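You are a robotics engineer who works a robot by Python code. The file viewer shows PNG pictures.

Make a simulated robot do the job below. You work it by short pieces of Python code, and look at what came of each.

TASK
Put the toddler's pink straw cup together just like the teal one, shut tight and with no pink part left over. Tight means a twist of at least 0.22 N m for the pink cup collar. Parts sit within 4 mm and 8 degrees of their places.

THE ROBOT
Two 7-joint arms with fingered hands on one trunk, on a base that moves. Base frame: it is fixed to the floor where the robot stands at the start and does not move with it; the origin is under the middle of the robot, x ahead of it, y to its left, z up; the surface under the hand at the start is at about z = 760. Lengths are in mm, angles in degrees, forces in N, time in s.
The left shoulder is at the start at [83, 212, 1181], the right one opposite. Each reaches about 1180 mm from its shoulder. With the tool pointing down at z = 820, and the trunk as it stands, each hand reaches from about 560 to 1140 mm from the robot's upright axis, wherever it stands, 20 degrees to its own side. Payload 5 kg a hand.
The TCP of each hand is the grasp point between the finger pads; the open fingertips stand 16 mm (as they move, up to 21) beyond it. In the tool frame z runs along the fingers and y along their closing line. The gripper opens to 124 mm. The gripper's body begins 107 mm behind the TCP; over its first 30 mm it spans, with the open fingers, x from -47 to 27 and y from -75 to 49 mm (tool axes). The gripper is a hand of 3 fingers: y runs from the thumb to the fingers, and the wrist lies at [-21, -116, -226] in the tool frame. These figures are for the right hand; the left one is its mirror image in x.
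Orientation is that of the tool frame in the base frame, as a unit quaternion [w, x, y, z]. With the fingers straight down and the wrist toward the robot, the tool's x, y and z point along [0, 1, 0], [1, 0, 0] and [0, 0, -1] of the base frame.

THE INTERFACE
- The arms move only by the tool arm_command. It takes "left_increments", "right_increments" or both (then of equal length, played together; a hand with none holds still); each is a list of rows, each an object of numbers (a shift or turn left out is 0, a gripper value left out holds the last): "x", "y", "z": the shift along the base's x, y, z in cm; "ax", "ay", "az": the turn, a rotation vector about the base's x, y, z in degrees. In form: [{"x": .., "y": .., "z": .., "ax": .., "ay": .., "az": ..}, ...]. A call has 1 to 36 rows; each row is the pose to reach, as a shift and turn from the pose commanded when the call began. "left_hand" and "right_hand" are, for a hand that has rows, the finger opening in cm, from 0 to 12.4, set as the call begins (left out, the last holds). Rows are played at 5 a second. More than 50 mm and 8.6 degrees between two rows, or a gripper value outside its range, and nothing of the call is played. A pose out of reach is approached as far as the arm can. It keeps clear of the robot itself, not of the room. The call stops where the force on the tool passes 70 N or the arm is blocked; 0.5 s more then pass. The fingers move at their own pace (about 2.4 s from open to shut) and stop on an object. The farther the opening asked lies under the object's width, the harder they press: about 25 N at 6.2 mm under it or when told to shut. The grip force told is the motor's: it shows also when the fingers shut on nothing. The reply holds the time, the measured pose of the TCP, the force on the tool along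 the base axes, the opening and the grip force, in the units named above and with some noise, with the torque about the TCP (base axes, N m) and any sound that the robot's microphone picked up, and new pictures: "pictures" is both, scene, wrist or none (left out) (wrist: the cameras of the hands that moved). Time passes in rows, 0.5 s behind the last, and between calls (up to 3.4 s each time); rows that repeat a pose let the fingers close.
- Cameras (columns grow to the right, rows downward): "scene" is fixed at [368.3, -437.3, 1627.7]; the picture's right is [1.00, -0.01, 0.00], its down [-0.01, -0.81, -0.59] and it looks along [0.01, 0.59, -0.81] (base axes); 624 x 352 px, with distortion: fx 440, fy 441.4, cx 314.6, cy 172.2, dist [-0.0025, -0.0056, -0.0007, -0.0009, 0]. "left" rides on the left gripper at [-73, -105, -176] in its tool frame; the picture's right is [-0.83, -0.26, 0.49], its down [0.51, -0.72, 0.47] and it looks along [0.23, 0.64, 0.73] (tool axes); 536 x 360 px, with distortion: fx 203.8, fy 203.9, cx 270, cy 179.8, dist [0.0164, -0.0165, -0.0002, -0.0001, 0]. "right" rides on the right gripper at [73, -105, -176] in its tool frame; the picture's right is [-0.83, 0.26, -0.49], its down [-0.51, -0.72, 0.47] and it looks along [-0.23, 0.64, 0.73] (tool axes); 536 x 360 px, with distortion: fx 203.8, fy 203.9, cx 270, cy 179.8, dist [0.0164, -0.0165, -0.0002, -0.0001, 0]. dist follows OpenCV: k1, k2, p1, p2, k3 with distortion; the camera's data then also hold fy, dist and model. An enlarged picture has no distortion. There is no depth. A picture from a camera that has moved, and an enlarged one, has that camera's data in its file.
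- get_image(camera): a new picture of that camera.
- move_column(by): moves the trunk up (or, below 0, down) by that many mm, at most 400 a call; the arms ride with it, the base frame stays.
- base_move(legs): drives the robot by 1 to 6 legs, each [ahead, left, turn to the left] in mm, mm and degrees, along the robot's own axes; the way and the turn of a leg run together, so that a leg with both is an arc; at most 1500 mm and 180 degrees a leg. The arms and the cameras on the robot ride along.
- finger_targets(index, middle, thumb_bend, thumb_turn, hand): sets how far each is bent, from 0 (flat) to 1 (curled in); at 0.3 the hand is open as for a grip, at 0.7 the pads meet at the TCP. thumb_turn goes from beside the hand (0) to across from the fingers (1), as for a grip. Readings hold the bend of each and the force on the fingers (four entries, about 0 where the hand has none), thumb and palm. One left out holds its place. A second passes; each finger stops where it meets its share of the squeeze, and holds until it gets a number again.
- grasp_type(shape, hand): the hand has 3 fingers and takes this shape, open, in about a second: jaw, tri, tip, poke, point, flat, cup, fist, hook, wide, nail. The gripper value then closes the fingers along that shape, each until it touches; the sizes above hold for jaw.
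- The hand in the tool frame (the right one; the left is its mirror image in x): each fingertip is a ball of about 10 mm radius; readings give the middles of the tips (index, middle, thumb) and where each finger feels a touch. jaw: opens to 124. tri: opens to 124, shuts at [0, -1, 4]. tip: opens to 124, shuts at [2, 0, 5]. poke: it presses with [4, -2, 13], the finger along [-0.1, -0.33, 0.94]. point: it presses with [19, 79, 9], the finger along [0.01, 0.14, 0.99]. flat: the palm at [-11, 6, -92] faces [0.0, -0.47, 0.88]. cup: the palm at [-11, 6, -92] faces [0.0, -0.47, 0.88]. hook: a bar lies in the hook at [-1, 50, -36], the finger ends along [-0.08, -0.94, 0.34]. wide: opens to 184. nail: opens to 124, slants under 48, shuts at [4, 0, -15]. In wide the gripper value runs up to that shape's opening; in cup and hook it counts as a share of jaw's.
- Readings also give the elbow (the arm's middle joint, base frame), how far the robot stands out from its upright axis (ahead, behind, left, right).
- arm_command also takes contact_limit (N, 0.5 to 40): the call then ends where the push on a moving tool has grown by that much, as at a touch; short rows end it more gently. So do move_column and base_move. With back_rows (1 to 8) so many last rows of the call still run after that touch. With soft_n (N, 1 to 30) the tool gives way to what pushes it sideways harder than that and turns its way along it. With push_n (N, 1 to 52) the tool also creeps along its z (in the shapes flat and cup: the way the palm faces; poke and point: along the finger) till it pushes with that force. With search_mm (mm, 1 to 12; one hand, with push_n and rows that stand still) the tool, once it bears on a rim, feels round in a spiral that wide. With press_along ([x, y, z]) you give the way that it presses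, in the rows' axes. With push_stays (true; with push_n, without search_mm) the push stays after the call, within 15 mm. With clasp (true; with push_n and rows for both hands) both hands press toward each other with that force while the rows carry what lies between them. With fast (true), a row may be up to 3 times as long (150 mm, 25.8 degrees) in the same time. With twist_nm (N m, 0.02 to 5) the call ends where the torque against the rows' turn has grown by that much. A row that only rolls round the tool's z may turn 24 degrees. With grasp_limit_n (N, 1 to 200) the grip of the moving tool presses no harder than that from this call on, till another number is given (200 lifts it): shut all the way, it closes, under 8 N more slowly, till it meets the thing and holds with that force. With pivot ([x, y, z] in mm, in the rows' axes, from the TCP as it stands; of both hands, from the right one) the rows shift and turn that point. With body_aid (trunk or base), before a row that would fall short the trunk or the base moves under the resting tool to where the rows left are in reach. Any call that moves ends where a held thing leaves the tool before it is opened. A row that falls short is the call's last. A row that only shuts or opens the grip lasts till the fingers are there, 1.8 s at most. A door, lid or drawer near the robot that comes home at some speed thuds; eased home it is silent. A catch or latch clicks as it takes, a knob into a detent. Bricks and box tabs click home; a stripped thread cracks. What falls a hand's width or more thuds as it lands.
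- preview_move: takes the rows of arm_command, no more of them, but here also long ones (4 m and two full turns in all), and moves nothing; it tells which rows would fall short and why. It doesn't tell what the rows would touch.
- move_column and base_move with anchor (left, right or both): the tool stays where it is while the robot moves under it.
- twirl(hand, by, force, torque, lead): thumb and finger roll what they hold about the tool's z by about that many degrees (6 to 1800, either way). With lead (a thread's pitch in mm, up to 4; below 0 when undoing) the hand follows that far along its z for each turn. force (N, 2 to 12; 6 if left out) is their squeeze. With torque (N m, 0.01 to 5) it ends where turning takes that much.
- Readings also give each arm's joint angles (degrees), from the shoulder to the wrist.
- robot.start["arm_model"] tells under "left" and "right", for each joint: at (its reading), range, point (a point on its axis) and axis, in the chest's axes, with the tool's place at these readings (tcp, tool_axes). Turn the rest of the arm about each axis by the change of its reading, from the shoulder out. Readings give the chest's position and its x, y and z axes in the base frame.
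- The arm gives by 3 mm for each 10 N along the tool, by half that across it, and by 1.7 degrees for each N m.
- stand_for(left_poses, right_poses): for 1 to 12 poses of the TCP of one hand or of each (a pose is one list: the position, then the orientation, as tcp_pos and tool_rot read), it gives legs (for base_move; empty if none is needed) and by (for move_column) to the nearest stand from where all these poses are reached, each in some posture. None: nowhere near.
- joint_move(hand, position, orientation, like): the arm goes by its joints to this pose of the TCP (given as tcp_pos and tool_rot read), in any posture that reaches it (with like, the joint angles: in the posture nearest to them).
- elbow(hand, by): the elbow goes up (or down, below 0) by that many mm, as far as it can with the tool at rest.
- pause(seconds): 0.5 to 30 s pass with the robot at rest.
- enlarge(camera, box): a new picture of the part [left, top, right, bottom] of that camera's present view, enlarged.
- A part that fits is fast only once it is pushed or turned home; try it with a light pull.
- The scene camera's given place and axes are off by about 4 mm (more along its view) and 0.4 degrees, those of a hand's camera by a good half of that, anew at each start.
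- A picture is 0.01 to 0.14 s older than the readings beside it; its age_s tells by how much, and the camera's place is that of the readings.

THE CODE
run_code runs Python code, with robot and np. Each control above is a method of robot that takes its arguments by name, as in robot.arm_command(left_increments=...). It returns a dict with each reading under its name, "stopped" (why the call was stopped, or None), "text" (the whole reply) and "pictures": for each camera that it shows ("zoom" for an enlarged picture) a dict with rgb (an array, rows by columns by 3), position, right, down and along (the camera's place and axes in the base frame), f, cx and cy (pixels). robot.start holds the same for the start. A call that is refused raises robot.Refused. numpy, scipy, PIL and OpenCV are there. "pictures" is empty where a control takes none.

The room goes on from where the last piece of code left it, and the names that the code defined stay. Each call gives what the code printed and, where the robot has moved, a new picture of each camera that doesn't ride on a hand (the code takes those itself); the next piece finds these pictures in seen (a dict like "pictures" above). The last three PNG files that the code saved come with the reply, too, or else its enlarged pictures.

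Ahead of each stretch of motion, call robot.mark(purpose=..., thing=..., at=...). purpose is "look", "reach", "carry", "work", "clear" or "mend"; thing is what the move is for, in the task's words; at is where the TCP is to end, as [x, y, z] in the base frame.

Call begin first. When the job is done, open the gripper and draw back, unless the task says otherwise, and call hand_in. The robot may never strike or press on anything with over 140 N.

Request:
begin()

```text
The code runs in /workdir/runs/start0.
t: 0.0
left_tcp_pos: [632.1, 248.0, 1018.3]
left_tool_rot: [0.001, 0.707, 0.707, 0.0]
left_contact_force: [0.2, -0.5, 0.2]
left_torque: [0.01, 0.0, 0.01]
left_width: 123.6
left_grasp_force: 0.1
left_shape: jaw
left_bend: [0.3, 0.3, 0.3, 0.97]
left_finger forces: [0.0, 0.1, 0.0, 0.0, 0.0, 0.1]
left_fingertips: [[-9.2, 71.0, 3.4], [15.8, 71.1, 5.0], [0.0, -72.2, 1.5]]
left_joint angles: [70.5, 39.8, -15.0, 132.0, 43.8, -114.8, 39.5]
left_elbow: [347.2, 511.4, 916.8]
right_tcp_pos: [653.1, -233.7, 1056.0]
right_tool_rot: [0.0, 0.707, 0.707, 0.0]
right_contact_force: [0.5, -0.3, -0.3]
right_torque: [0.01, 0.01, -0.01]
right_width: 123.7
right_grasp_force: 0.1
right_shape: jaw
right_bend: [0.3, 0.3, 0.3, 0.97]
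right_finger forces: [0.1, 0.0, 0.1, 0.0, 0.1, 0.0]
right_fingertips: [[8.8, 70.8, 3.7], [-16.6, 72.5, 5.2], [-0.2, -72.3, 1.7]]
right_joint angles: [92.5, 55.8, -40.9, 128.2, -121.5, 100.0, -125.6]
right_elbow: [351.8, -593.7, 1066.3]
trunk travel left (down, up): [-375.0, 188.0]
robot x, y, heading: [-2.5, 2.5, -0.0]
stands out: [748.0, 278.0, 604.0, 687.0]
chest position: [66.0, -0.3, 1191.4]
chest axes: [[0.8552, 0.0, -0.5184], [0.0, 1.0, 0.0], [0.5184, 0.0, 0.8552]]
at 0 s; pictures: scene
```

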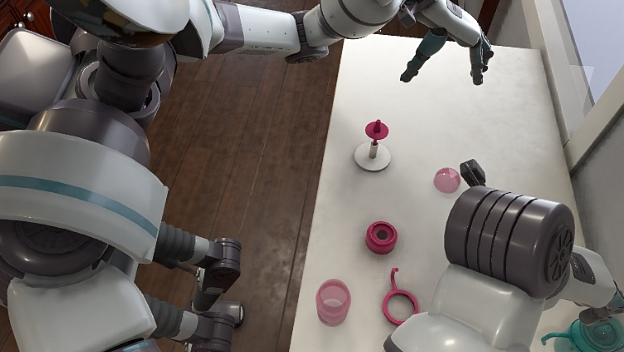

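```python
from PIL import Image
import cv2
def save(p,name,scale=1):
    im=Image.fromarray(np.asarray(p['rgb']).astype(np.uint8))
    if scale!=1: im=im.resize((int(im.width*scale),int(im.height*scale)),Image.LANCZOS)
    im.save(name)
print(robot.start.keys())
r=robot.get_image(camera='left'); pl=r['pictures']['left']; save(pl,'l.png',2)
r=robot.get_image(camera='right'); pr=r['pictures']['right']; save(pr,'r.png',2)
r=robot.get_image(camera='scene'); ps=r['pictures']['scene']; save(ps,'s.png',2)
for p in (pl,pr,ps): print({k:v for k,v in p.items() if k!='rgb'})
print(robot.start['arm_model'])
```

```text
dict_keys(['stopped', 'text', 't', 'left_tcp_pos', 'left_tool_rot', 'left_contact_force', 'left_torque', 'left_width', 'left_grasp_force', 'left_shape', 'left_bend', 'left_finger forces', 'left_fingertips', 'left_joint angles', 'left_elbow', 'right_tcp_pos', 'right_tool_rot', 'right_contact_force', 'right_torque', 'right_width', 'right_grasp_force', 'right_shape', 'right_bend', 'right_finger forces', 'right_fingertips', 'right_joint angles', 'right_elbow', 'trunk travel left (down, up)', 'robot x, y, heading', 'stands out', 'chest position', 'chest axes', 'pictures', 'arm_model'])
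{'position': array([ 526.1,  174.7, 1192.8]), 'right': array([-0.2625, -0.8299, -0.4923]), 'down': array([-0.7213,  0.5077, -0.4711]), 'along': array([ 0.6409,  0.2314, -0.7319]), 'f': 203.8, 'cx': 270.0, 'cy': 179.8, 'fy': 203.9, 'dist': array([ 0.0164, -0.0165, -0.0002, -0.0001,  0.    ]), 'model': 'radial', 'age_s': 0.021}
{'position': array([ 548.3, -162.2, 1229.9]), 'right': array([ 0.2627, -0.8298,  0.4924]), 'down': array([-0.7211, -0.5079, -0.4713]), 'along': array([ 0.6412, -0.2312, -0.7318]), 'f': 203.8, 'cx': 270.0, 'cy': 179.8, 'fy': 203.9, 'dist': array([ 0.0164, -0.0165, -0.0002, -0.0001,  0.    ]), 'model': 'radial', 'age_s': 0.03}
{'position': array([ 368.3, -437.3, 1627.7]), 'right': array([ 0.9999, -0.0147,  0.    ]), 'down': array([-0.0118, -0.8055, -0.5925]), 'along': array([ 0.0087,  0.5924, -0.8056]), 'f': 440.0, 'cx': 314.6, 'cy': 172.2, 'fy': 441.4, 'dist': array([-0.0025, -0.0056, -0.0007, -0.0009,  0.    ]), 'model': 'radial', 'age_s': 0.031}
{'left': {'at': [70.52, 39.81, -15.04, 132.01, 43.79, -114.8, 39.45], 'range': [[-66.0, 170.0], [-23.0, 147.0], [-147.0, 147.0], [2.0, 144.0], [-164.0, 164.0], [-115.0, 115.0], [-172.0, 172.0]], 'point': [[20.0, 127.9, 0.0], [20.0, 211.7, 0.0], [123.9, 303.6, -36.8], [383.6, 510.9, -91.8], [396.2, 441.7, 35.9], [357.5, 268.5, 278.2], [408.6, 268.5, 257.7]], 'axis': [[0.0, -1.0, 0.0], [0.3334, 0.0, 0.9428], [-0.7242, -0.6403, 0.2561], [0.4964, -0.7418, -0.4508], [0.129, 0.5766, -0.8068], [-0.2358, -0.7724, -0.5898], [-0.9285, -0.0002, 0.3714]], 'slides': [False, False, False, False, False, False, False], 'tcp': [573.4, 247.2, 145.3], 'tool_axes': [[-0.0003, 1.0, -0.0003], [0.8554, 0.0004, 0.518], [0.518, -0.0001, -0.8554]]}, 'right': {'at': [92.52, 55.8, -40.88, 128.24, -121.53, 100.02, -125.6], 'range': [[-66.0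, 170.0], [-23.0, 147.0], [-147.0, 147.0], [2.0, 144.0], [-164.0, 164.0], [-115.0, 115.0], [-172.0, 172.0]], 'point': [[20.0, -128.0, 0.0], [20.0, -211.7, 0.0], [100.6, -330.4, 3.5], [306.8, -594.2, 39.8], [341.2, -496.2, 142.1], [356.5, -255.7, 321.3], [407.6, -255.7, 300.9]], 'axis': [[0.0, -1.0, 0.0], [0.044, 0.0, -0.999], [0.5615, -0.8271, 0.0247], [-0.6536, -0.4249, 0.6263], [0.0511, 0.8009, 0.5967], [-0.3019, 0.5819, -0.7552], [0.9286, 0.0001, -0.3711]], 'slides': [False, False, False, False, False, False, False], 'tcp': [572.4, -234.4, 188.5], 'tool_axes': [[-0.0002, 1.0, -0.0003], [0.8552, 0.0003, 0.5183], [0.5183, -0.0001, -0.8552]]}}
at 0 s; pictures: l.png, r.png, s.png
```

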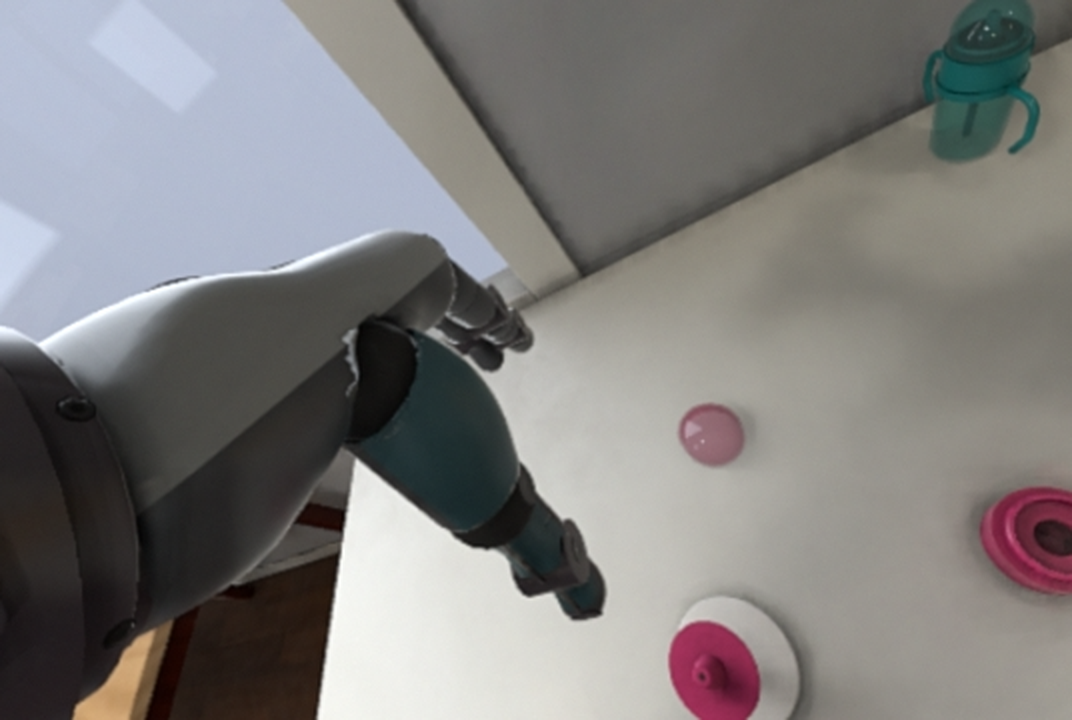

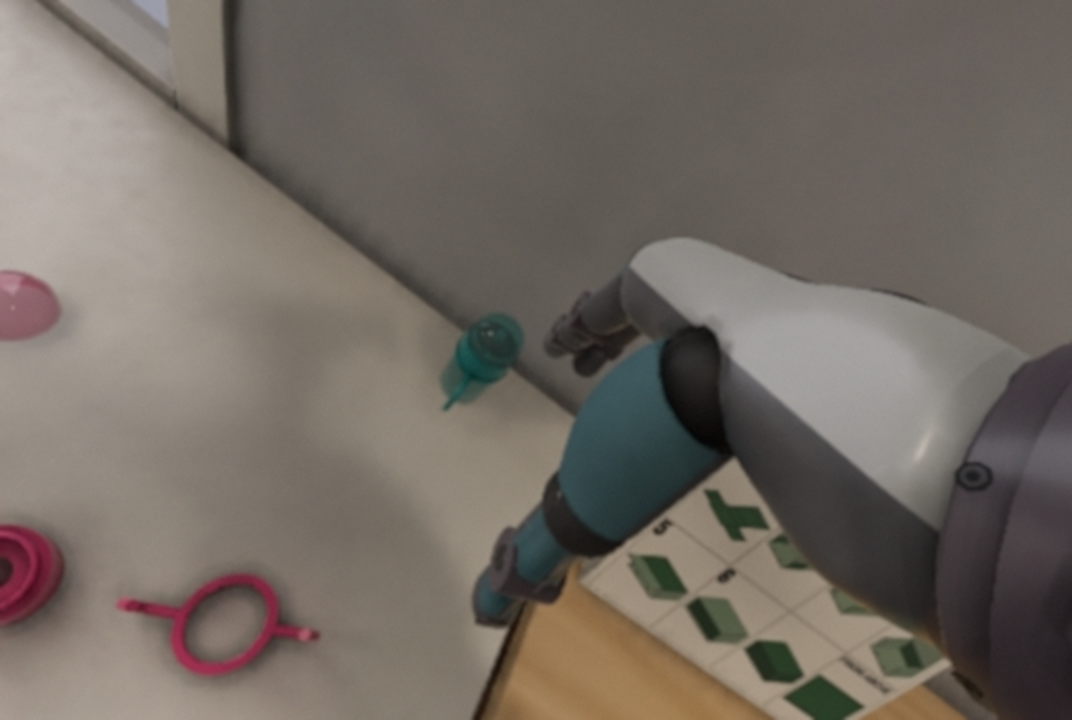

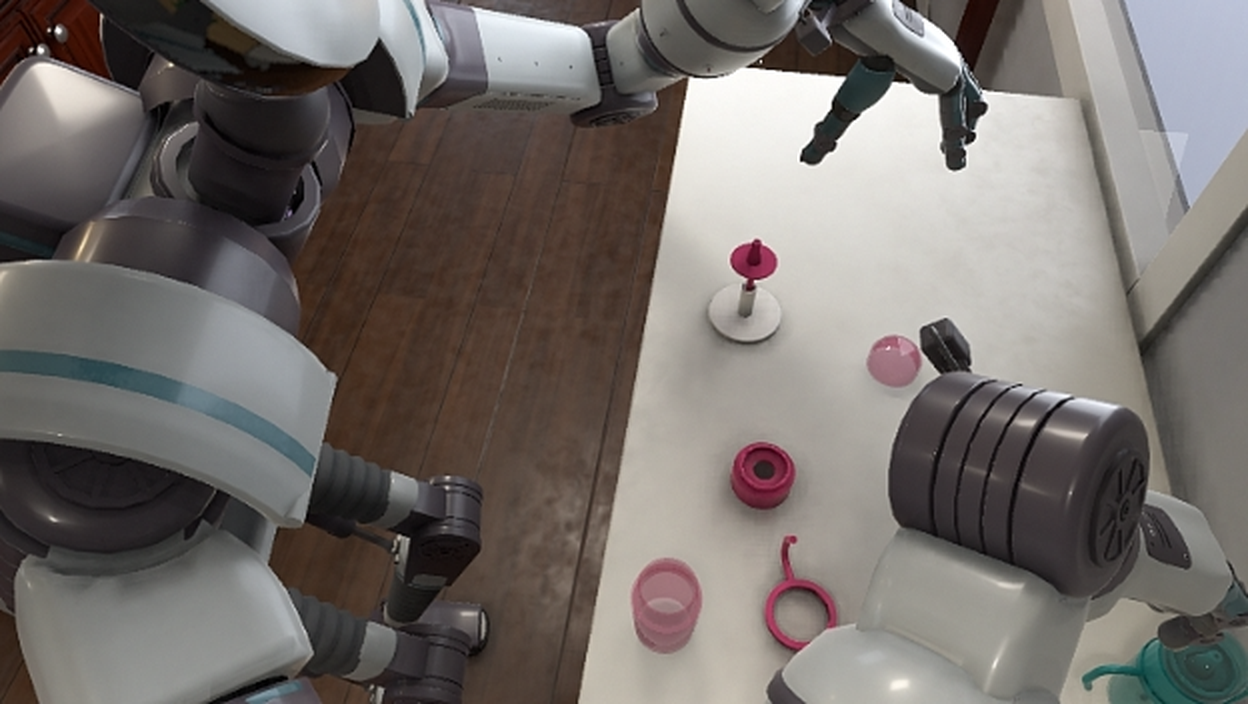

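```python
def enl(cam,box,name):
    r=robot.enlarge(camera=cam,box=box); p=r['pictures']['zoom']; save(p,name); return p
z1=enl('left',[450,0,536,90],'z1.png')
z2=enl('scene',[340,105,410,180],'z2.png')
z3=enl('scene',[300,210,440,340],'z3.png')
print({k:v for k,v in z1.items() if k!='rgb'}, z1['rgb'].shape)
```

```text
{'position': array([ 526.1,  174.7, 1192.8]), 'right': array([-0.2625, -0.8299, -0.4923]), 'down': array([-0.7213,  0.5077, -0.4711]), 'along': array([ 0.6409,  0.2314, -0.7319]), 'f': 648.1, 'cx': -494.0, 'cy': 642.2, 'age_s': 0.021} (357, 536, 3)
at 0 s; pictures: z1.png, z2.png, z3.png
```

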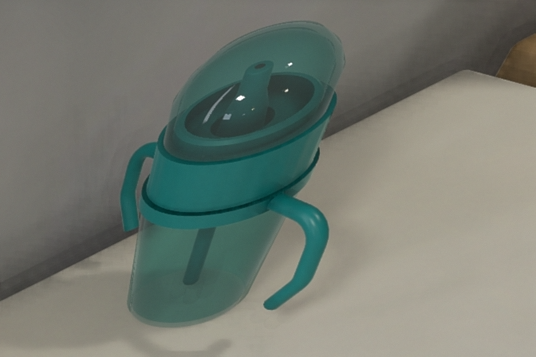

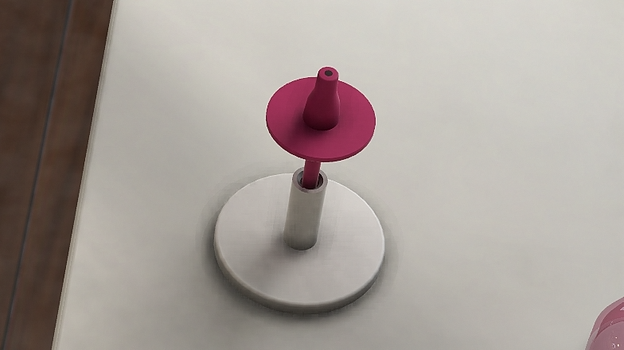

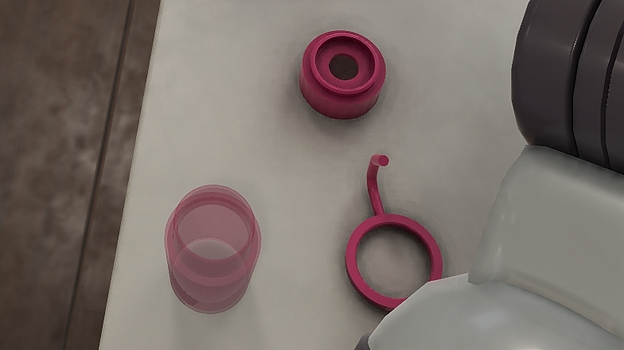

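```python
z4=enl('scene',[305,270,365,335],'z1.png')
z5=enl('scene',[350,212,410,262],'z2.png')
z6=enl('right',[50,275,170,345],'z3.png')
```

```text
at 0 s; pictures: z1.png, z2.png, z3.png
```

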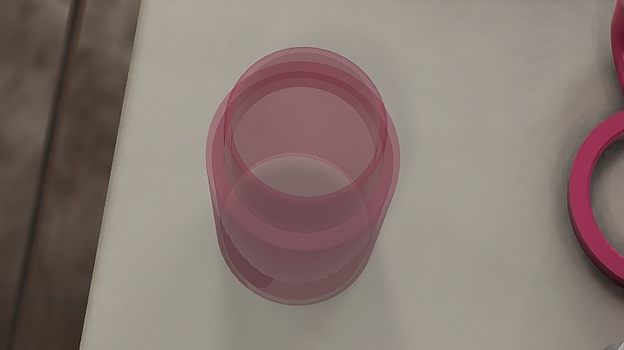

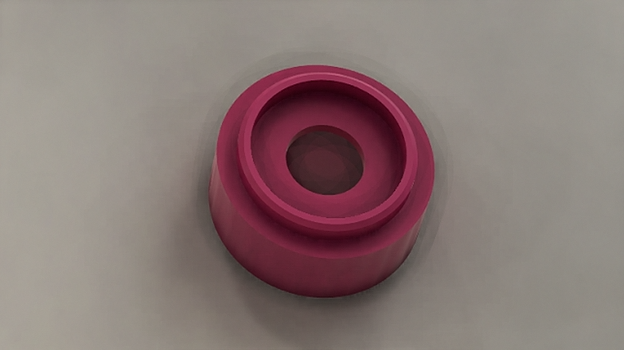

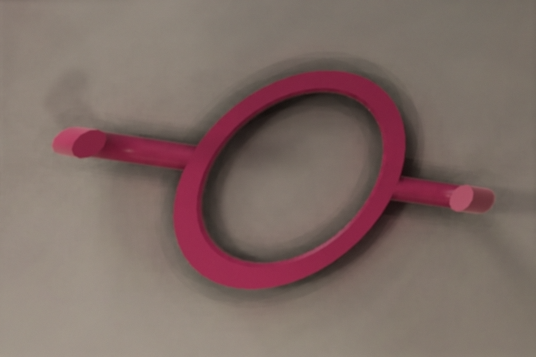

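```python
z7=enl('right',[205,145,280,215],'z1.png')
z8=enl('scene',[420,155,475,205],'z2.png')
z9=enl('scene',[530,305,624,352],'z3.png')
```

```text
at 0 s; pictures: z1.png, z2.png, z3.png
```

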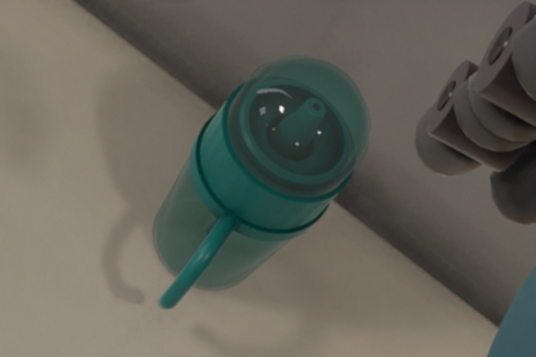

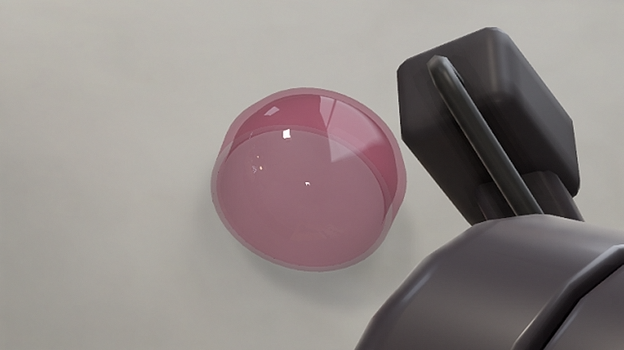

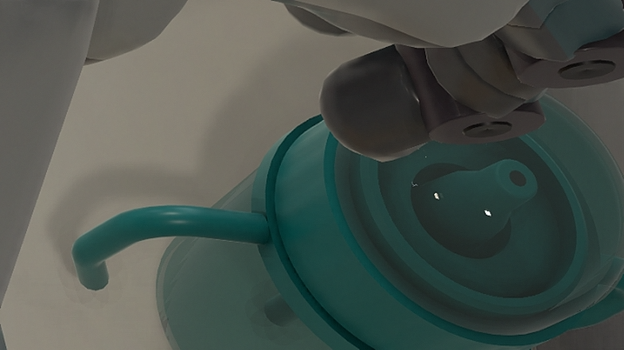

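```python
z10=enl('left',[320,290,420,360],'z1.png')
z11=enl('left',[325,190,390,245],'z2.png')
z12=enl('left',[470,235,536,305],'z3.png')
```

```text
at 0 s; pictures: z1.png, z2.png, z3.png
```

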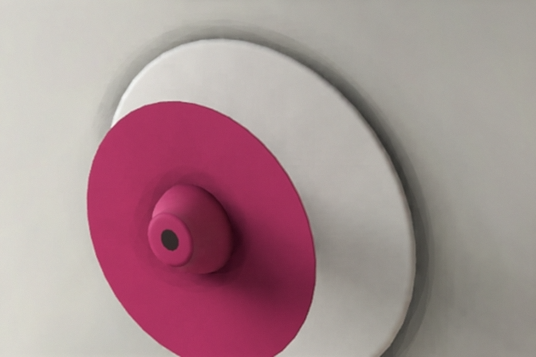

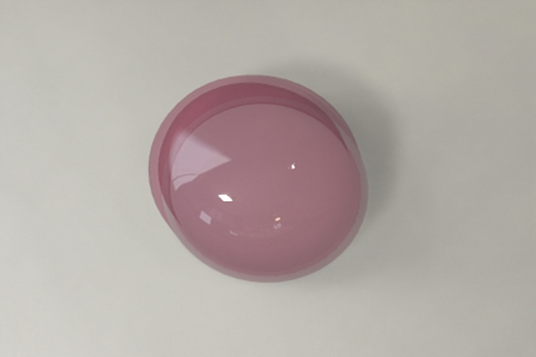

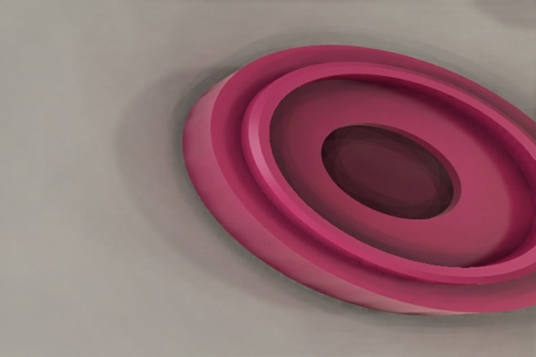

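```python
from scipy.spatial.transform import Rotation as Rot
from scipy.optimize import least_squares
def Kof(p):
    return np.array([[p['f'],0,p['cx']],[0,p.get('fy',p['f']),p['cy']],[0,0,1.]])
def Rof(p):
    M=np.array([p['right'],p['down'],p['along']],float)
    u,s,vt=np.linalg.svd(M); return u@vt
def ray(p,uv):
    uv=np.array(uv,float).reshape(-1,1,2)
    d=np.array(p['dist'],float) if 'dist' in p else np.zeros(5)
    n=cv2.undistortPoints(uv,Kof(p),d).reshape(-1,2)
    v=np.c_[n,np.ones(len(n))]@Rof(p)
    v/=np.linalg.norm(v,axis=1,keepdims=True)
    return v[0] if len(v)==1 else v
def proj(p,X):
    X=np.array(X,float).reshape(-1,3)
    c=(X-p['position'])@Rof(p).T
    d=np.array(p['dist'],float) if 'dist' in p else np.zeros(5)
    uv,_=cv2.projectPoints(c,np.zeros(3),np.zeros(3),Kof(p),d)
    return uv.reshape(-1,2)
def onz(p,uv,z):
    v=np.atleast_2d(ray(p,uv)); t=(z-p['position'][2])/v[:,2]
    X=p['position']+v*t[:,None]
    return X[0] if len(X)==1 else X
def tri(obs):
    A=np.zeros((3,3));b=np.zeros(3)
    for p,uv in obs:
        v=ray(p,uv); M=np.eye(3)-np.outer(v,v); A+=M; b+=M@p['position']
    X=np.linalg.solve(A,b)
    res=[np.linalg.norm(np.cross(X-p['position'],ray(p,uv))) for p,uv in obs]
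    return X.round(1),np.round(res,1)
np.set_printoptions(suppress=True,precision=2,linewidth=150)
print('straw tip',tri([(z2,(328,73)),(z10,(170,240))]))
print('collar hole',tri([(z5,(325,160)),(z12,(391,171))]))
print('teal tip',tri([(z1,(260,66)),(z7,(315,106)),(z9,(517,178))]))
print('teal handle end',tri([(z1,(270,305)),(z7,(167,303)),(z9,(94,283))]))
print('ring handle end',tri([(z3,(383,160)),(z6,(88,143))]))
for n,p,uv in [('cup',z4,(296,230)),('ring',z6,(290,180)),('ring',z3,(394,262)),('dome',z8,(302,200)),('dome',z11,(268,190)),('stand',z2,(299,243))]:
    print(n,onz(p,uv,760))
for uv in [(290,352),(343,38),(540,49),(600,330)]: print(onz(ps,uv,760))
for uv in [(238,358),(288,208),(116,77)]: print(onz(pr,uv,760))
```

```text
straw tip (array([521.6, 242.2, 897. ]), array([0.8, 0.8]))
collar hole (array([519.5,  13.8, 784.3]), array([0.6, 0.6]))
teal tip (array([ 853.4, -221.2,  894.4]), array([2.1, 4.6, 3.1]))
teal handle end (array([ 798.2, -215.2,  779.1]), array([1.8, 4.1, 2.5]))
ring handle end (array([532.2, -83.6, 825.8]), array([1.2, 1.2]))
cup [ 407.29 -144.86  760.  ]
ring [ 537.51 -135.43  760.  ]
ring [ 544.6  -136.32  760.  ]
dome [693.52 162.26 760.  ]
dome [689.11 163.89 760.  ]
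stand [523.23 245.68 760.  ]
[ 325.28 -218.    760.  ]
[475.01 722.84 760.  ]
[1080.85  660.8   760.  ]
[ 927.64 -187.57  760.  ]
[ 537.22 -371.84  760.  ]
[ 900.46 -395.89  760.  ]
[985.51 190.2  760.  ]
at 0 s; pictures: none, as the robot has not moved
```

```python
from scipy.ndimage import map_coordinates, gaussian_filter
def circ(c,r,n=72,a0=0,a1=360,R=None):
    a=np.radians(np.linspace(a0,a1,n))
    P=np.c_[r*np.cos(a),r*np.sin(a),0*a]
    if R is not None: P=P@R.T
    return P+np.array(c,float)
def overlay(p,curves,name,scale=2,pts=None):
    im=np.asarray(p['rgb']).astype(np.uint8)
    im=cv2.resize(im,None,fx=scale,fy=scale,interpolation=cv2.INTER_CUBIC).copy()
    cols=[(0,255,0),(255,255,0),(0,255,255),(0,0,255),(255,128,0),(255,255,255)]
    for i,C in enumerate(curves):
        uv=(proj(p,C)+0.5)*scale-0.5
        for q in uv:
            if np.all(np.abs(q)<1e4): cv2.circle(im,(int(round(q[0])),int(round(q[1]))),1,cols[i%6],-1)
    if pts is not None:
        for q in pts: cv2.circle(im,(int((q[0]+.5)*scale),int((q[1]+.5)*scale)),2,(255,0,0),-1)
    Image.fromarray(im).save(name)
def fitc(p,uvs,z):
    X=onz(p,uvs,z)[:,:2]
    A=np.c_[2*X,np.ones(len(X))]; b=(X**2).sum(1)
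    s=np.linalg.lstsq(A,b,rcond=None)[0]; r=np.sqrt(s[2]+s[0]**2+s[1]**2)
    return np.array([s[0],s[1],z]).round(1),round(r,1),np.round(np.std(np.linalg.norm(X-s[:2],axis=1)),2)
def grid(p,name,scale=2,step=50):
    im=cv2.resize(np.asarray(p['rgb']).astype(np.uint8),None,fx=scale,fy=scale,interpolation=cv2.INTER_CUBIC).copy()
    Image.fromarray(im).save(name)
grid(z4,'z1.png');grid(z1,'z2.png');grid(z2,'z3.png')
```

```text
at 0 s; pictures: z1.png, z2.png, z3.png
```

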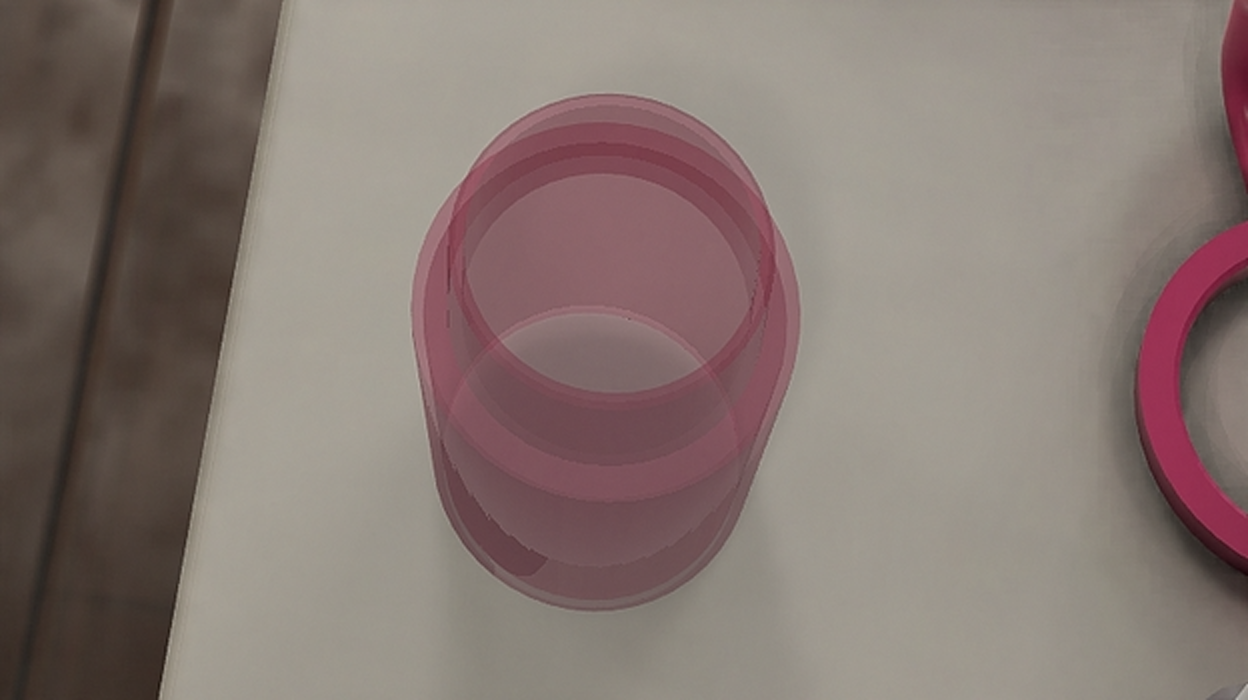

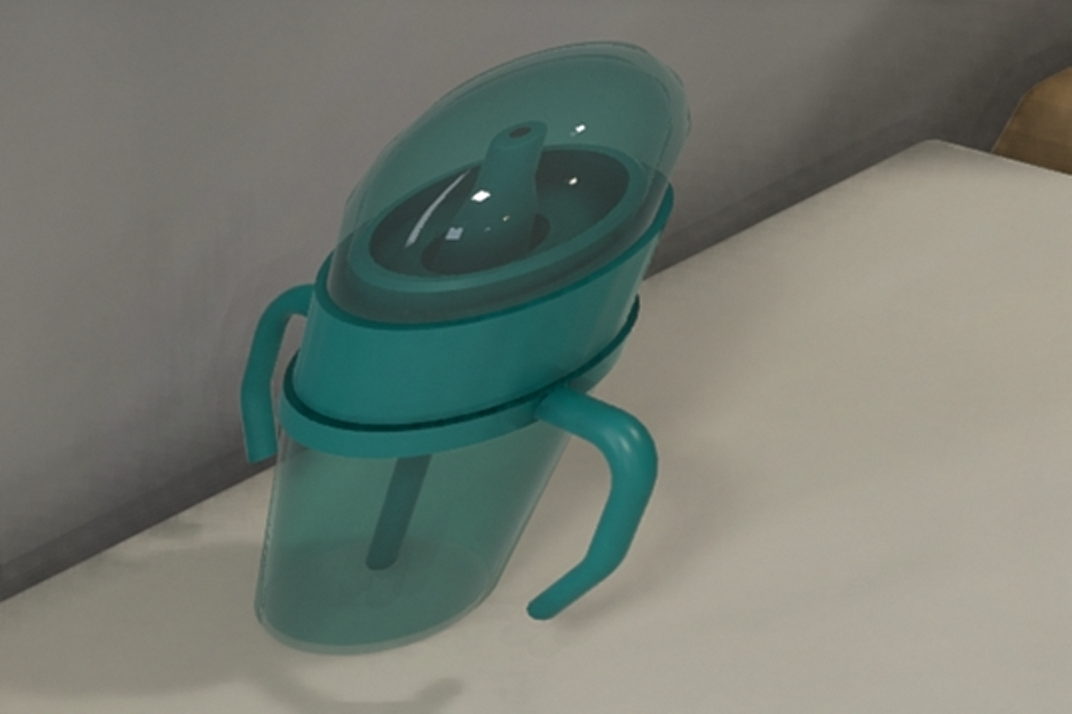

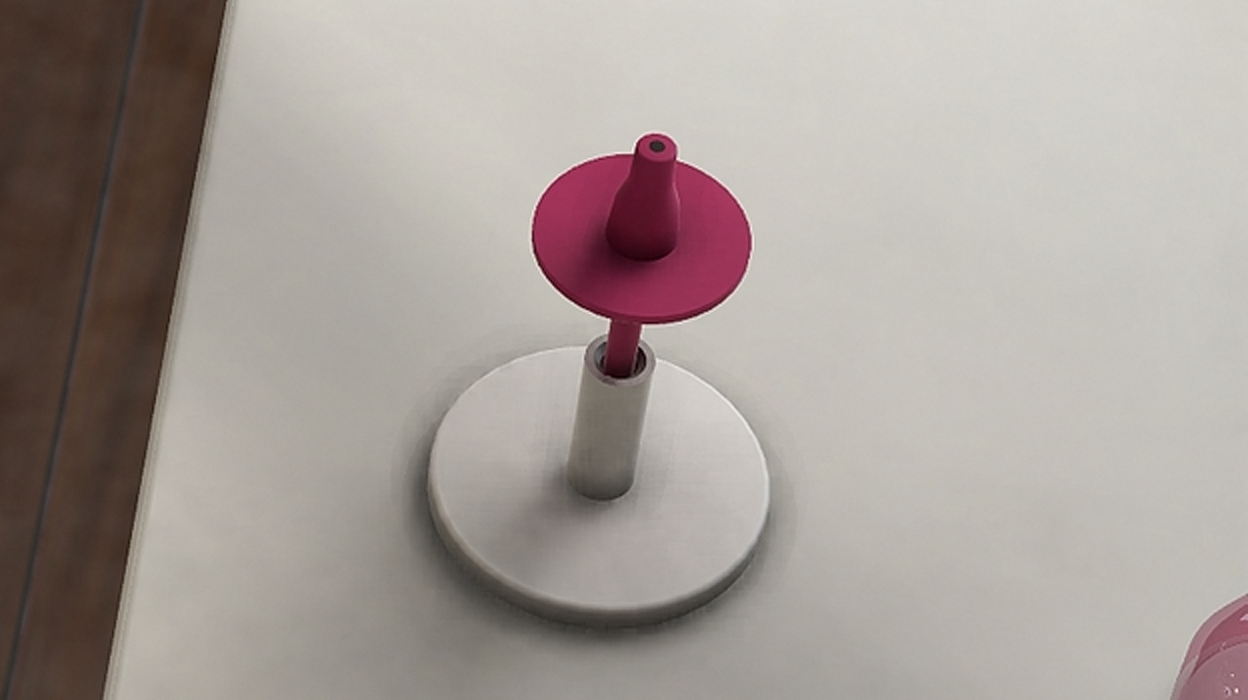

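```python
def h(l): return (np.array(l,float)+.5)/2-.5
bot=h([(595,611),(500,578),(450,515),(700,565),(742,500),(590,305)])
print('bot',fitc(z4,bot,760))
sh=h([(412,305),(801,315),(607,502),(607,122),(440,212),(783,235)])
for z in (820,825,830,835,840): print('sh',fitc(z4,sh,z))
rim=h([(610,94),(449,245),(775,250),(610,408),(500,135),(720,137)])
for z in (845,850,855,860,865): print('rim',fitc(z4,rim,z))
# collar
cb=[(325,297),(260,281),(390,275),(225,246),(415,243)]
print('collar bottom',fitc(z5,cb,760))
ct=[(217,155),(435,170),(325,66),(325,259)]
for z in (780,785,790,795): print('collar top',fitc(z5,ct,z))
cs=[(325,73),(237,150),(417,155),(325,232)]
for z in (790,795,800): print('boss',fitc(z5,cs,z))
ch=[(286,160),(364,160),(325,125),(325,195)]
for z in (780,785,790,795): print('hole',fitc(z5,ch,z))
disc=h([(532,235),(752,242),(650,318),(620,154),(570,293),(725,290)])
for z in (855,860,865,870): print('disc',fitc(z2,disc,z))
st=h([(429,480),(770,485),(600,609),(570,348),(480,570),(725,572)])
for z in (765,770): print('stand',fitc(z2,st,z))
disc2=[(87,205),(175,101),(315,260),(280,170),(120,300),(290,340),(110,135)]
for z in (855,860,865,870): print('discL',fitc(z10,disc2,z))
ro=[(174,215),(240,289),(406,135),(335,70),(230,115),(350,240)]
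for z in (765,770): print('ringR',fitc(z6,ro,z))
ri=[(201,210),(255,262),(383,140),(330,91),(250,125),(335,232)]
for z in (765,770): print('ringRi',fitc(z6,ri,z))
```

```text
bot (array([ 407.1, -143.8,  760. ]), np.float64(28.3), np.float64(0.22))
sh (array([ 408.1, -138.3,  820. ]), np.float64(33.9), np.float64(0.08))
sh (array([ 407.9, -140.1,  825. ]), np.float64(33.7), np.float64(0.08))
sh (array([ 407.6, -142. ,  830. ]), np.float64(33.5), np.float64(0.08))
sh (array([ 407.4, -143.8,  835. ]), np.float64(33.3), np.float64(0.08))
sh (array([ 407.1, -145.7,  840. ]), np.float64(33.1), np.float64(0.08))
rim (array([ 408.2, -137.2,  845. ]), np.float64(27.7), np.float64(0.07))
rim (array([ 407.9, -139.1,  850. ]), np.float64(27.5), np.float64(0.07))
rim (array([ 407.7, -141. ,  855. ]), np.float64(27.3), np.float64(0.07))
rim (array([ 407.4, -142.9,  860. ]), np.float64(27.2), np.float64(0.07))
rim (array([ 407.2, -144.8,  865. ]), np.float64(27.0), np.float64(0.07))
collar bottom (array([519.6,  12.6, 760. ]), np.float64(33.3), np.float64(0.22))
collar top (array([521. ,  15.8, 780. ]), np.float64(33.6), np.float64(0.05))
collar top (array([520.1,  13.1, 785. ]), np.float64(33.4), np.float64(0.05))
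collar top (array([519.2,  10.5, 790. ]), np.float64(33.2), np.float64(0.05))
collar top (array([518.3,   7.8, 795. ]), np.float64(33.0), np.float64(0.05))
boss (array([519.9,  13.6, 790. ]), np.float64(27.5), np.float64(0.02))
boss (array([519. ,  10.9, 795. ]), np.float64(27.3), np.float64(0.02))
boss (array([518.1,   8.2, 800. ]), np.float64(27.1), np.float64(0.02))
hole (array([520.8,  16.1, 780. ]), np.float64(12.1), np.float64(0.08))
hole (array([519.9,  13.4, 785. ]), np.float64(12.0), np.float64(0.08))
hole (array([519. ,  10.7, 790. ]), np.float64(12.0), np.float64(0.08))
hole (array([518.1,   8.1, 795. ]), np.float64(11.9), np.float64(0.08))
disc (array([524.3, 251.2, 855. ]), np.float64(27.4), np.float64(0.31))
disc (array([523.3, 246.8, 860. ]), np.float64(27.2), np.float64(0.31))
disc (array([522.3, 242.3, 865. ]), np.float64(27.0), np.float64(0.3))
disc (array([521.3, 237.9, 870. ]), np.float64(26.8), np.float64(0.3))
stand (array([522.4, 245.4, 765. ]), np.float64(45.2), np.float64(0.57))
stand (array([521.5, 241.5, 770. ]), np.float64(44.9), np.float64(0.57))
discL (array([520.8, 244.8, 855. ]), np.float64(27.0), np.float64(0.31))
discL (array([520.8, 243.7, 860. ]), np.float64(26.6), np.float64(0.3))
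discL (array([520.9, 242.7, 865. ]), np.float64(26.2), np.float64(0.3))
discL (array([521. , 241.7, 870. ]), np.float64(25.8), np.float64(0.3))
ringR (array([ 540.3, -136.2,  765. ]), np.float64(34.6), np.float64(1.02))
ringR (array([ 540.4, -136.5,  770. ]), np.float64(34.2), np.float64(1.01))
ringRi (array([ 540.2, -136.6,  765. ]), np.float64(27.2), np.float64(0.74))
ringRi (array([ 540.3, -136.9,  770. ]), np.float64(26.9), np.float64(0.73))
at 0 s; pictures: none, as the robot has not moved
```

```python
za=enl('scene',[0,0,312,176],'z1.png')
zb=enl('scene',[0,176,312,352],'z2.png')
print('cabinet foot?',onz(ps,(10,40),0),onz(ps,(5,130),0),onz(ps,(2,300),0))
db=[(211,190),(310,271),(240,240),(370,248),(392,215)]
print('dome base',fitc(z8,db,760))
db2=[(368,195),(275,282),(340,255),(200,255),(355,150)]
print('dome base L',fitc(z11,db2,760))
zc=enl('scene',[372,258,432,330],'z3.png')
```

```text
cabinet foot? [-1395.27  1749.61     0.  ] [-1140.1   1039.36     0.  ] [-807.59  176.46    0.  ]
dome base (array([693.3, 164.1, 760. ]), np.float64(30.4), np.float64(0.64))
dome base L (array([689.7, 164.6, 760. ]), np.float64(29.1), np.float64(0.11))
at 0 s; pictures: z1.png, z2.png, z3.png
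```

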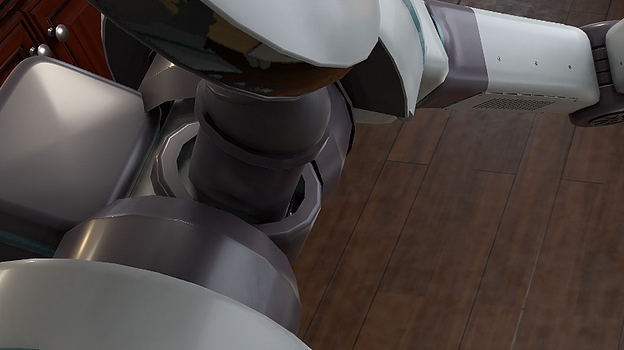

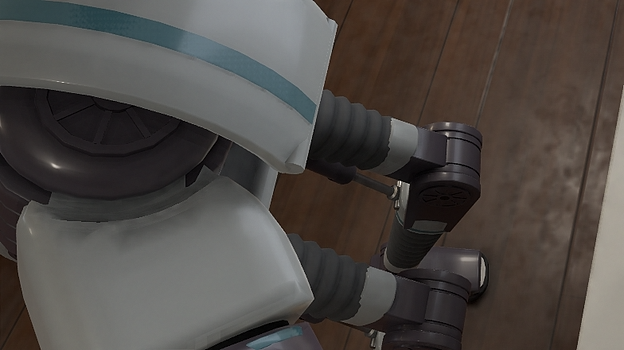

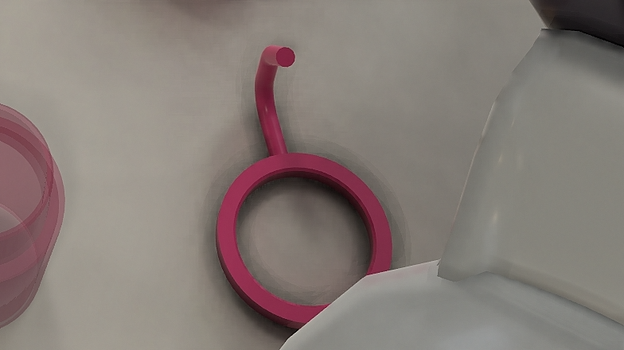

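```python
AM=robot.start['arm_model']
def q2R(q): return Rot.from_quat([q[1],q[2],q[3],q[0]]).as_matrix()
def R2q(R):
    q=Rot.from_matrix(R).as_quat(); return [float(q[3]),float(q[0]),float(q[1]),float(q[2])]
def rv(ax,deg): return Rot.from_rotvec(np.radians(deg)*np.array(ax,float)/np.linalg.norm(ax)).as_matrix()
Rx=lambda d: rv([1,0,0],d); Ry=lambda d: rv([0,1,0],d); Rz=lambda d: rv([0,0,1],d)
R0=np.array([[0,1,0],[1,0,0],[0,0,-1.]]).T
_M={}
for s in ('left','right'):
    m=AM[s]; A=np.array(m['axis']); A/=np.linalg.norm(A,axis=1,keepdims=True)
    u,_,vt=np.linalg.svd(np.array(m['tool_axes']).T)
    _M[s]=dict(at=np.array(m['at']),A=A,P=np.array(m['point']),rng=np.array(m['range']),tcp=np.array(m['tcp']),R=u@vt)
def _rod(a,t):
    K=np.array([[0,-a[2],a[1]],[a[2],0,-a[0]],[-a[1],a[0],0]]); return np.eye(3)+np.sin(t)*K+(1-np.cos(t))*K@K
def fk(s,q,ch,full=False):
    m=_M[s]; R=ch[1].copy(); t=ch[0].copy(); pts=[];axs=[]
    for i in range(7):
        pts.append(R@m['P'][i]+t); axs.append(R@m['A'][i])
        Ri=_rod(m['A'][i],np.radians(q[i]-m['at'][i]))
        t=t+R@(m['P'][i]-Ri@m['P'][i]); R=R@Ri
    p=R@m['tcp']+t; Rt=R@m['R']
    return (p,Rt,np.array(pts),np.array(axs)) if full else (p,Rt)
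def chest(r): return (np.array(r['chest position'],float),np.array(r['chest axes'],float).T)
def ik(s,p,R,ch,q0,it=60,center=0.15):
    m=_M[s]; q=np.array(q0,float); lo,hi=m['rng'].T; mid=(lo+hi)/2; hw=(hi-lo)/2
    for k in range(it):
        pp,RR,pts,axs=fk(s,q,ch,True)
        e=np.r_[(p-pp)/200,Rot.from_matrix(R@RR.T).as_rotvec()]
        J=np.r_[np.cross(axs,pp-pts).T/200,axs.T]
        u=(q-mid)/hw
        W=np.diag(1/(1+20*np.abs(u)**12))
        Jp=W@J.T@np.linalg.inv(J@W@J.T+1e-4*np.eye(6))
        dq=Jp@e
        N=np.eye(7)-np.linalg.pinv(J)@J
        if k<it-8: dq+=N@(-center*u**5)
        n=np.abs(dq).max()
        if n>0.25: dq*=0.25/n
        q=np.clip(q+np.degrees(dq),lo,hi)
    pp,RR,pts,axs=fk(s,q,ch,True)
    err=np.linalg.norm(p-pp)+200*np.linalg.norm(Rot.from_matrix(R@RR.T).as_rotvec())
    return q,err,np.min(np.minimum(q-lo,hi-q)),pts
ch0=chest(robot.start)
for s in ('left','right'):
    p,R,pts,axs=fk(s,_M[s]['at'],ch0,True); print(p,pts)
def pose(p,R): return [float(x) for x in p]+R2q(R)
CUP=np.array([407.2,-143.8,760])
L=[pose([407,-144,860],Rz(a)@R0) for a in (-90,-45,0,45)]+[pose([522,243,900],R0),pose([522,243,1000],R0),pose([519,12,785],R0),pose([691,164,780],R0),pose([407,-144,1020],R0)]
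Rr=[pose([407,-144,805],Rx(70)@R0),pose([551,-196,805],R0)]
print(robot.stand_for(left_poses=L,right_poses=Rr)['text'])
```

```text
[ 631.7   246.9  1018.41] [[  83.1   127.6  1181.03]
 [  83.1   211.4  1181.03]
 [ 152.88  303.3  1095.7 ]
 [ 346.47  510.6   914.03]
 [ 423.44  441.4  1016.71]
 [ 515.95  268.2  1243.99]
 [ 549.03  268.2  1199.97]]
[ 653.23 -234.7  1055.87] [[  83.1  -128.3  1181.03]
 [  83.1  -212.   1181.03]
 [ 153.85 -330.7  1142.24]
 [ 349.01 -594.5  1066.39]
 [ 431.46 -496.5  1136.05]
 [ 537.44 -256.   1281.37]
 [ 570.57 -256.   1237.43]]
legs: []
by: 100.0
at 0 s; pictures: scene
```

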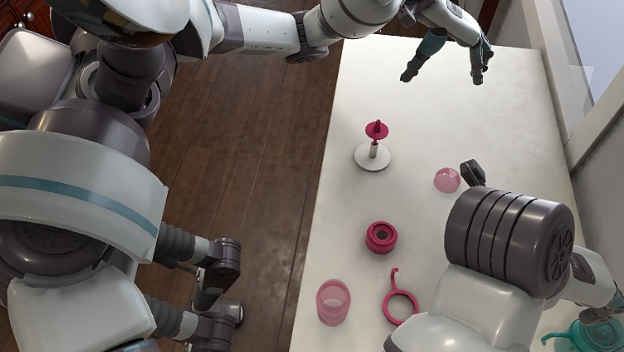

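```python
import time
def mkch(dx,dy,dz,pitch=31.2,yaw=0):
    return (np.array([66+dx,dy,1191.4+dz]),Rz(yaw)@Ry(pitch))
def sweep(s,p,R,ch,q0,yaws):
    out=[];q=q0
    for a in yaws:
        q,e,mg,pts=ik(s,np.array(p,float),Rz(a)@R,ch,q,it=30); out.append((a,e,mg,q.copy(),pts))
    return out
t0=time.time()
for dx,dy,dz,pt in [(0,0,100,20),(-150,-100,100,20),(-250,-100,0,31),(-250,-100,100,20),(-250,-100,180,5),(-350,-100,100,20),(-250,-200,100,20),(-250,0,100,20)]:
    ch=mkch(dx,dy,dz,pt)
    q,e,mg,_=ik('left',np.array([407,-144,865.]),R0,ch,_M['left']['at'])
    a=sweep('left',[407,-144,865],R0,ch,q,range(0,181,15)); b=sweep('left',[407,-144,865],R0,ch,q,range(0,-241,-15))
    ok=lambda o:[ (x[0],int(x[2])) for x in o if x[1]<1]
    print((dx,dy,dz,pt),q.round(0),round(e,1),'\n  ',ok(a),'\n  ',ok(b))
print(time.time()-t0)
```

```text
(0, 0, 100, 20) [  95.    7. -110.  132.   35. -108.  126.] 0.0 
   [(0, 8), (15, 5), (30, 5)] 
   [(0, 8), (-15, 9), (-30, 7), (-45, 7), (-60, 9), (-75, 11), (-90, 14), (-105, 18), (-120, 23), (-135, 27), (-150, 31), (-165, 34), (-180, 29), (-195, 25), (-210, 22), (-225, 19), (-240, 17)]
(-150, -100, 100, 20) [  47.   20.  -55.  128.    3. -106.   58.] 0.0 
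   [(0, 9), (15, 0), (30, 8), (45, 4), (60, 0)] 
   [(0, 9), (-15, 14), (-30, 15), (-45, 17), (-60, 19), (-75, 23), (-90, 27), (-105, 32), (-120, 36), (-135, 37), (-150, 31), (-165, 26), (-180, 22), (-195, 19), (-210, 16), (-225, 14), (-240, 13)]
(-250, -100, 0, 31) [ 94.  28. -73. 120.  33. -99.  78.] 0.0 
   [(0, 20), (15, 17), (30, 14), (45, 13), (60, 12), (75, 8), (90, 0), (105, 0)] 
   [(0, 20), (-15, 23), (-30, 24), (-45, 26), (-60, 29), (-75, 34), (-90, 39), (-105, 43), (-120, 36), (-135, 29), (-150, 23), (-165, 18), (-180, 13), (-195, 10), (-210, 7), (-225, 6), (-240, 6)]
(-250, -100, 100, 20) [ 50.  16. -48. 116.   5. -99.  51.] 0.0 
   [(0, 16), (15, 7), (30, 0), (45, 5), (60, 1)] 
   [(0, 16), (-15, 26), (-30, 28), (-45, 30), (-60, 33), (-75, 37), (-90, 42), (-105, 45), (-120, 38), (-135, 32), (-150, 26), (-165, 21), (-180, 17), (-195, 14), (-210, 11), (-225, 10), (-240, 7)]
(-250, -100, 180, 5) [ 26.  14. -45. 111.  -2. -90.  47.] 0.0 
   [(0, 25), (15, 17), (30, 12), (45, 10), (60, 6), (75, 1)] 
   [(0, 25), (-15, 32), (-30, 33), (-45, 35), (-60, 38), (-75, 43), (-90, 48), (-105, 47), (-120, 40), (-135, 34), (-150, 28), (-165, 23), (-180, 19), (-195, 16), (-210, 13), (-225, 13), (-240, 5)]
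(-350, -100, 100, 20) [ 56.  13. -45. 102.   8. -92.  46.] 0.0 
   [(0, 23), (15, 15), (30, 7), (45, 0), (60, 6), (75, 9), (90, 10), (105, 1)] 
   [(0, 23), (-15, 33), (-30, 42), (-45, 45), (-60, 49), (-75, 51), (-90, 47), (-105, 40), (-120, 33), (-135, 26), (-150, 20), (-165, 15), (-180, 10), (-195, 7), (-210, 6), (-225, 3)]
(-250, -200, 100, 20) [ 42.  21. -35. 121.   7. -97.  41.] 0.0 
   [(0, 18), (15, 10), (30, 1), (45, 6), (60, 5), (75, 0)] 
   [(0, 18), (-15, 22), (-30, 24), (-45, 27), (-60, 31), (-75, 35), (-90, 40), (-105, 42), (-120, 35), (-135, 30), (-150, 24), (-165, 20), (-180, 16), (-195, 14), (-210, 12), (-225, 11), (-240, 5)]
(-250, 0, 100, 20) [  59.   10.  -61.  108.    7. -101.   62.] 0.0 
   [(0, 15), (15, 7), (30, 3), (45, 7), (60, 10), (75, 7)] 
   [(0, 15), (-15, 26), (-30, 34), (-45, 36), (-60, 38), (-75, 42), (-90, 46), (-105, 43), (-120, 40), (-135, 33), (-150, 27), (-165, 21), (-180, 16), (-195, 12), (-210, 9), (-225, 8), (-240, 7)]
7.220263957977295
at 0 s; pictures: none, as the robot has not moved
```

```python
def onplane(p,uv,P0,n):
    v=np.atleast_2d(ray(p,uv)); t=((np.array(P0)-p['position'])@n)/(v@n); return p['position']+v*t[:,None]
tb=h([(256,605),(290,645),(350,653),(430,635),(490,595)])
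print('teal bottom',fitc(z1,tb,760))
tc=fitc(z1,tb,760)[0]
for z in (835,840,843): print('ring top',fitc(z1,h([(283,385),(320,424),(400,432),(500,410),(600,355),(638,305)]),z))
for z in (830,835,840): print('ring bot',fitc(z1,h([(280,412),(320,451),(400,458),(500,437),(600,380)]),z))
for z in (865,868,871): print('collar top',fitc(z1,h([(315,285),(345,320),(420,330),(520,312),(620,262),(672,195)]),z))
print(onz(z1,(259.5,66),894),onz(z1,(259.5,66),900))
e=onz(z1,h([(540,610)])[0],777); print(e)
d=e[:2]-tc[:2]; d/=np.linalg.norm(d); n=np.array([-d[1],d[0],0])
H=onplane(z1,h([(548,407),(585,417),(615,432),(632,455),(632,485),(618,525),(603,565),(570,590),(540,610)]),tc,n)
print(np.c_[(H[:,:2]-tc[:2])@d,H[:,2]])
print('dome top',onplane(z1,h([(590,42)]),tc,np.array([0.7,-0.7,0])))
print('B',onz(z6,(461,199),826),'A',onz(z6,(88,143),826),tri([(zc,(286,57)),(z6,(88,143))]))
ro2=[(217,225),(295,153),(391,240),(240,178),(365,185),(255,295)]
for z in (765,768): print('ring scene',fitc(zc,ro2,z))
ri2=[(236,225),(300,170),(372,235),(300,306),(255,186),(262,287)]
for z in (765,768): print('ring scene in',fitc(zc,ri2,z))
```

```text
teal bottom (array([ 853.2, -221.7,  760. ]), np.float64(28.6), np.float64(0.14))
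ring top (array([ 860.2, -229.4,  835. ]), np.float64(35.6), np.float64(0.47))
ring top (array([ 855.5, -223.7,  840. ]), np.float64(35.1), np.float64(0.46))
ring top (array([ 852.7, -220.3,  843. ]), np.float64(34.8), np.float64(0.46))
ring bot (array([ 856. , -225.6,  830. ]), np.float64(34.9), np.float64(0.1))
ring bot (array([ 851.5, -220. ,  835. ]), np.float64(34.4), np.float64(0.1))
ring bot (array([ 847. , -214.5,  840. ]), np.float64(33.9), np.float64(0.1))
collar top (array([ 857.5, -227.1,  865. ]), np.float64(33.3), np.float64(0.41))
collar top (array([ 854.4, -223.5,  868. ]), np.float64(33.0), np.float64(0.4))
collar top (array([ 851.4, -219.8,  871. ]), np.float64(32.7), np.float64(0.4))
[ 855.8  -225.13  894.  ] [ 849.18 -217.1   900.  ]
[ 801.71 -219.33  777.  ]
[[ 32.09 833.75]
 [ 42.3  834.28]
 [ 50.99 832.99]
 [ 57.32 828.7 ]
 [ 60.46 821.17]
 [ 61.48 809.53]
 [ 62.3  797.25]
 [ 56.98 786.53]
 [ 51.54 777.  ]]
dome top [[ 847.79 -227.11  913.59]]
B [ 549.44 -191.17  826.  ] A [531.42 -82.79 826.  ] (array([532.5, -84. , 826.1]), array([1.6, 1.6]))
ring scene (array([ 544.1, -135.7,  765. ]), np.float64(34.5), np.float64(0.69))
ring scene (array([ 543.5, -136.7,  768. ]), np.float64(34.4), np.float64(0.69))
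ring scene in (array([ 543.7, -136.9,  765. ]), np.float64(28.1), np.float64(0.23))
ring scene in (array([ 543.1, -138. ,  768. ]), np.float64(28.0), np.float64(0.23))
at 0 s; pictures: none, as the robot has not moved
```

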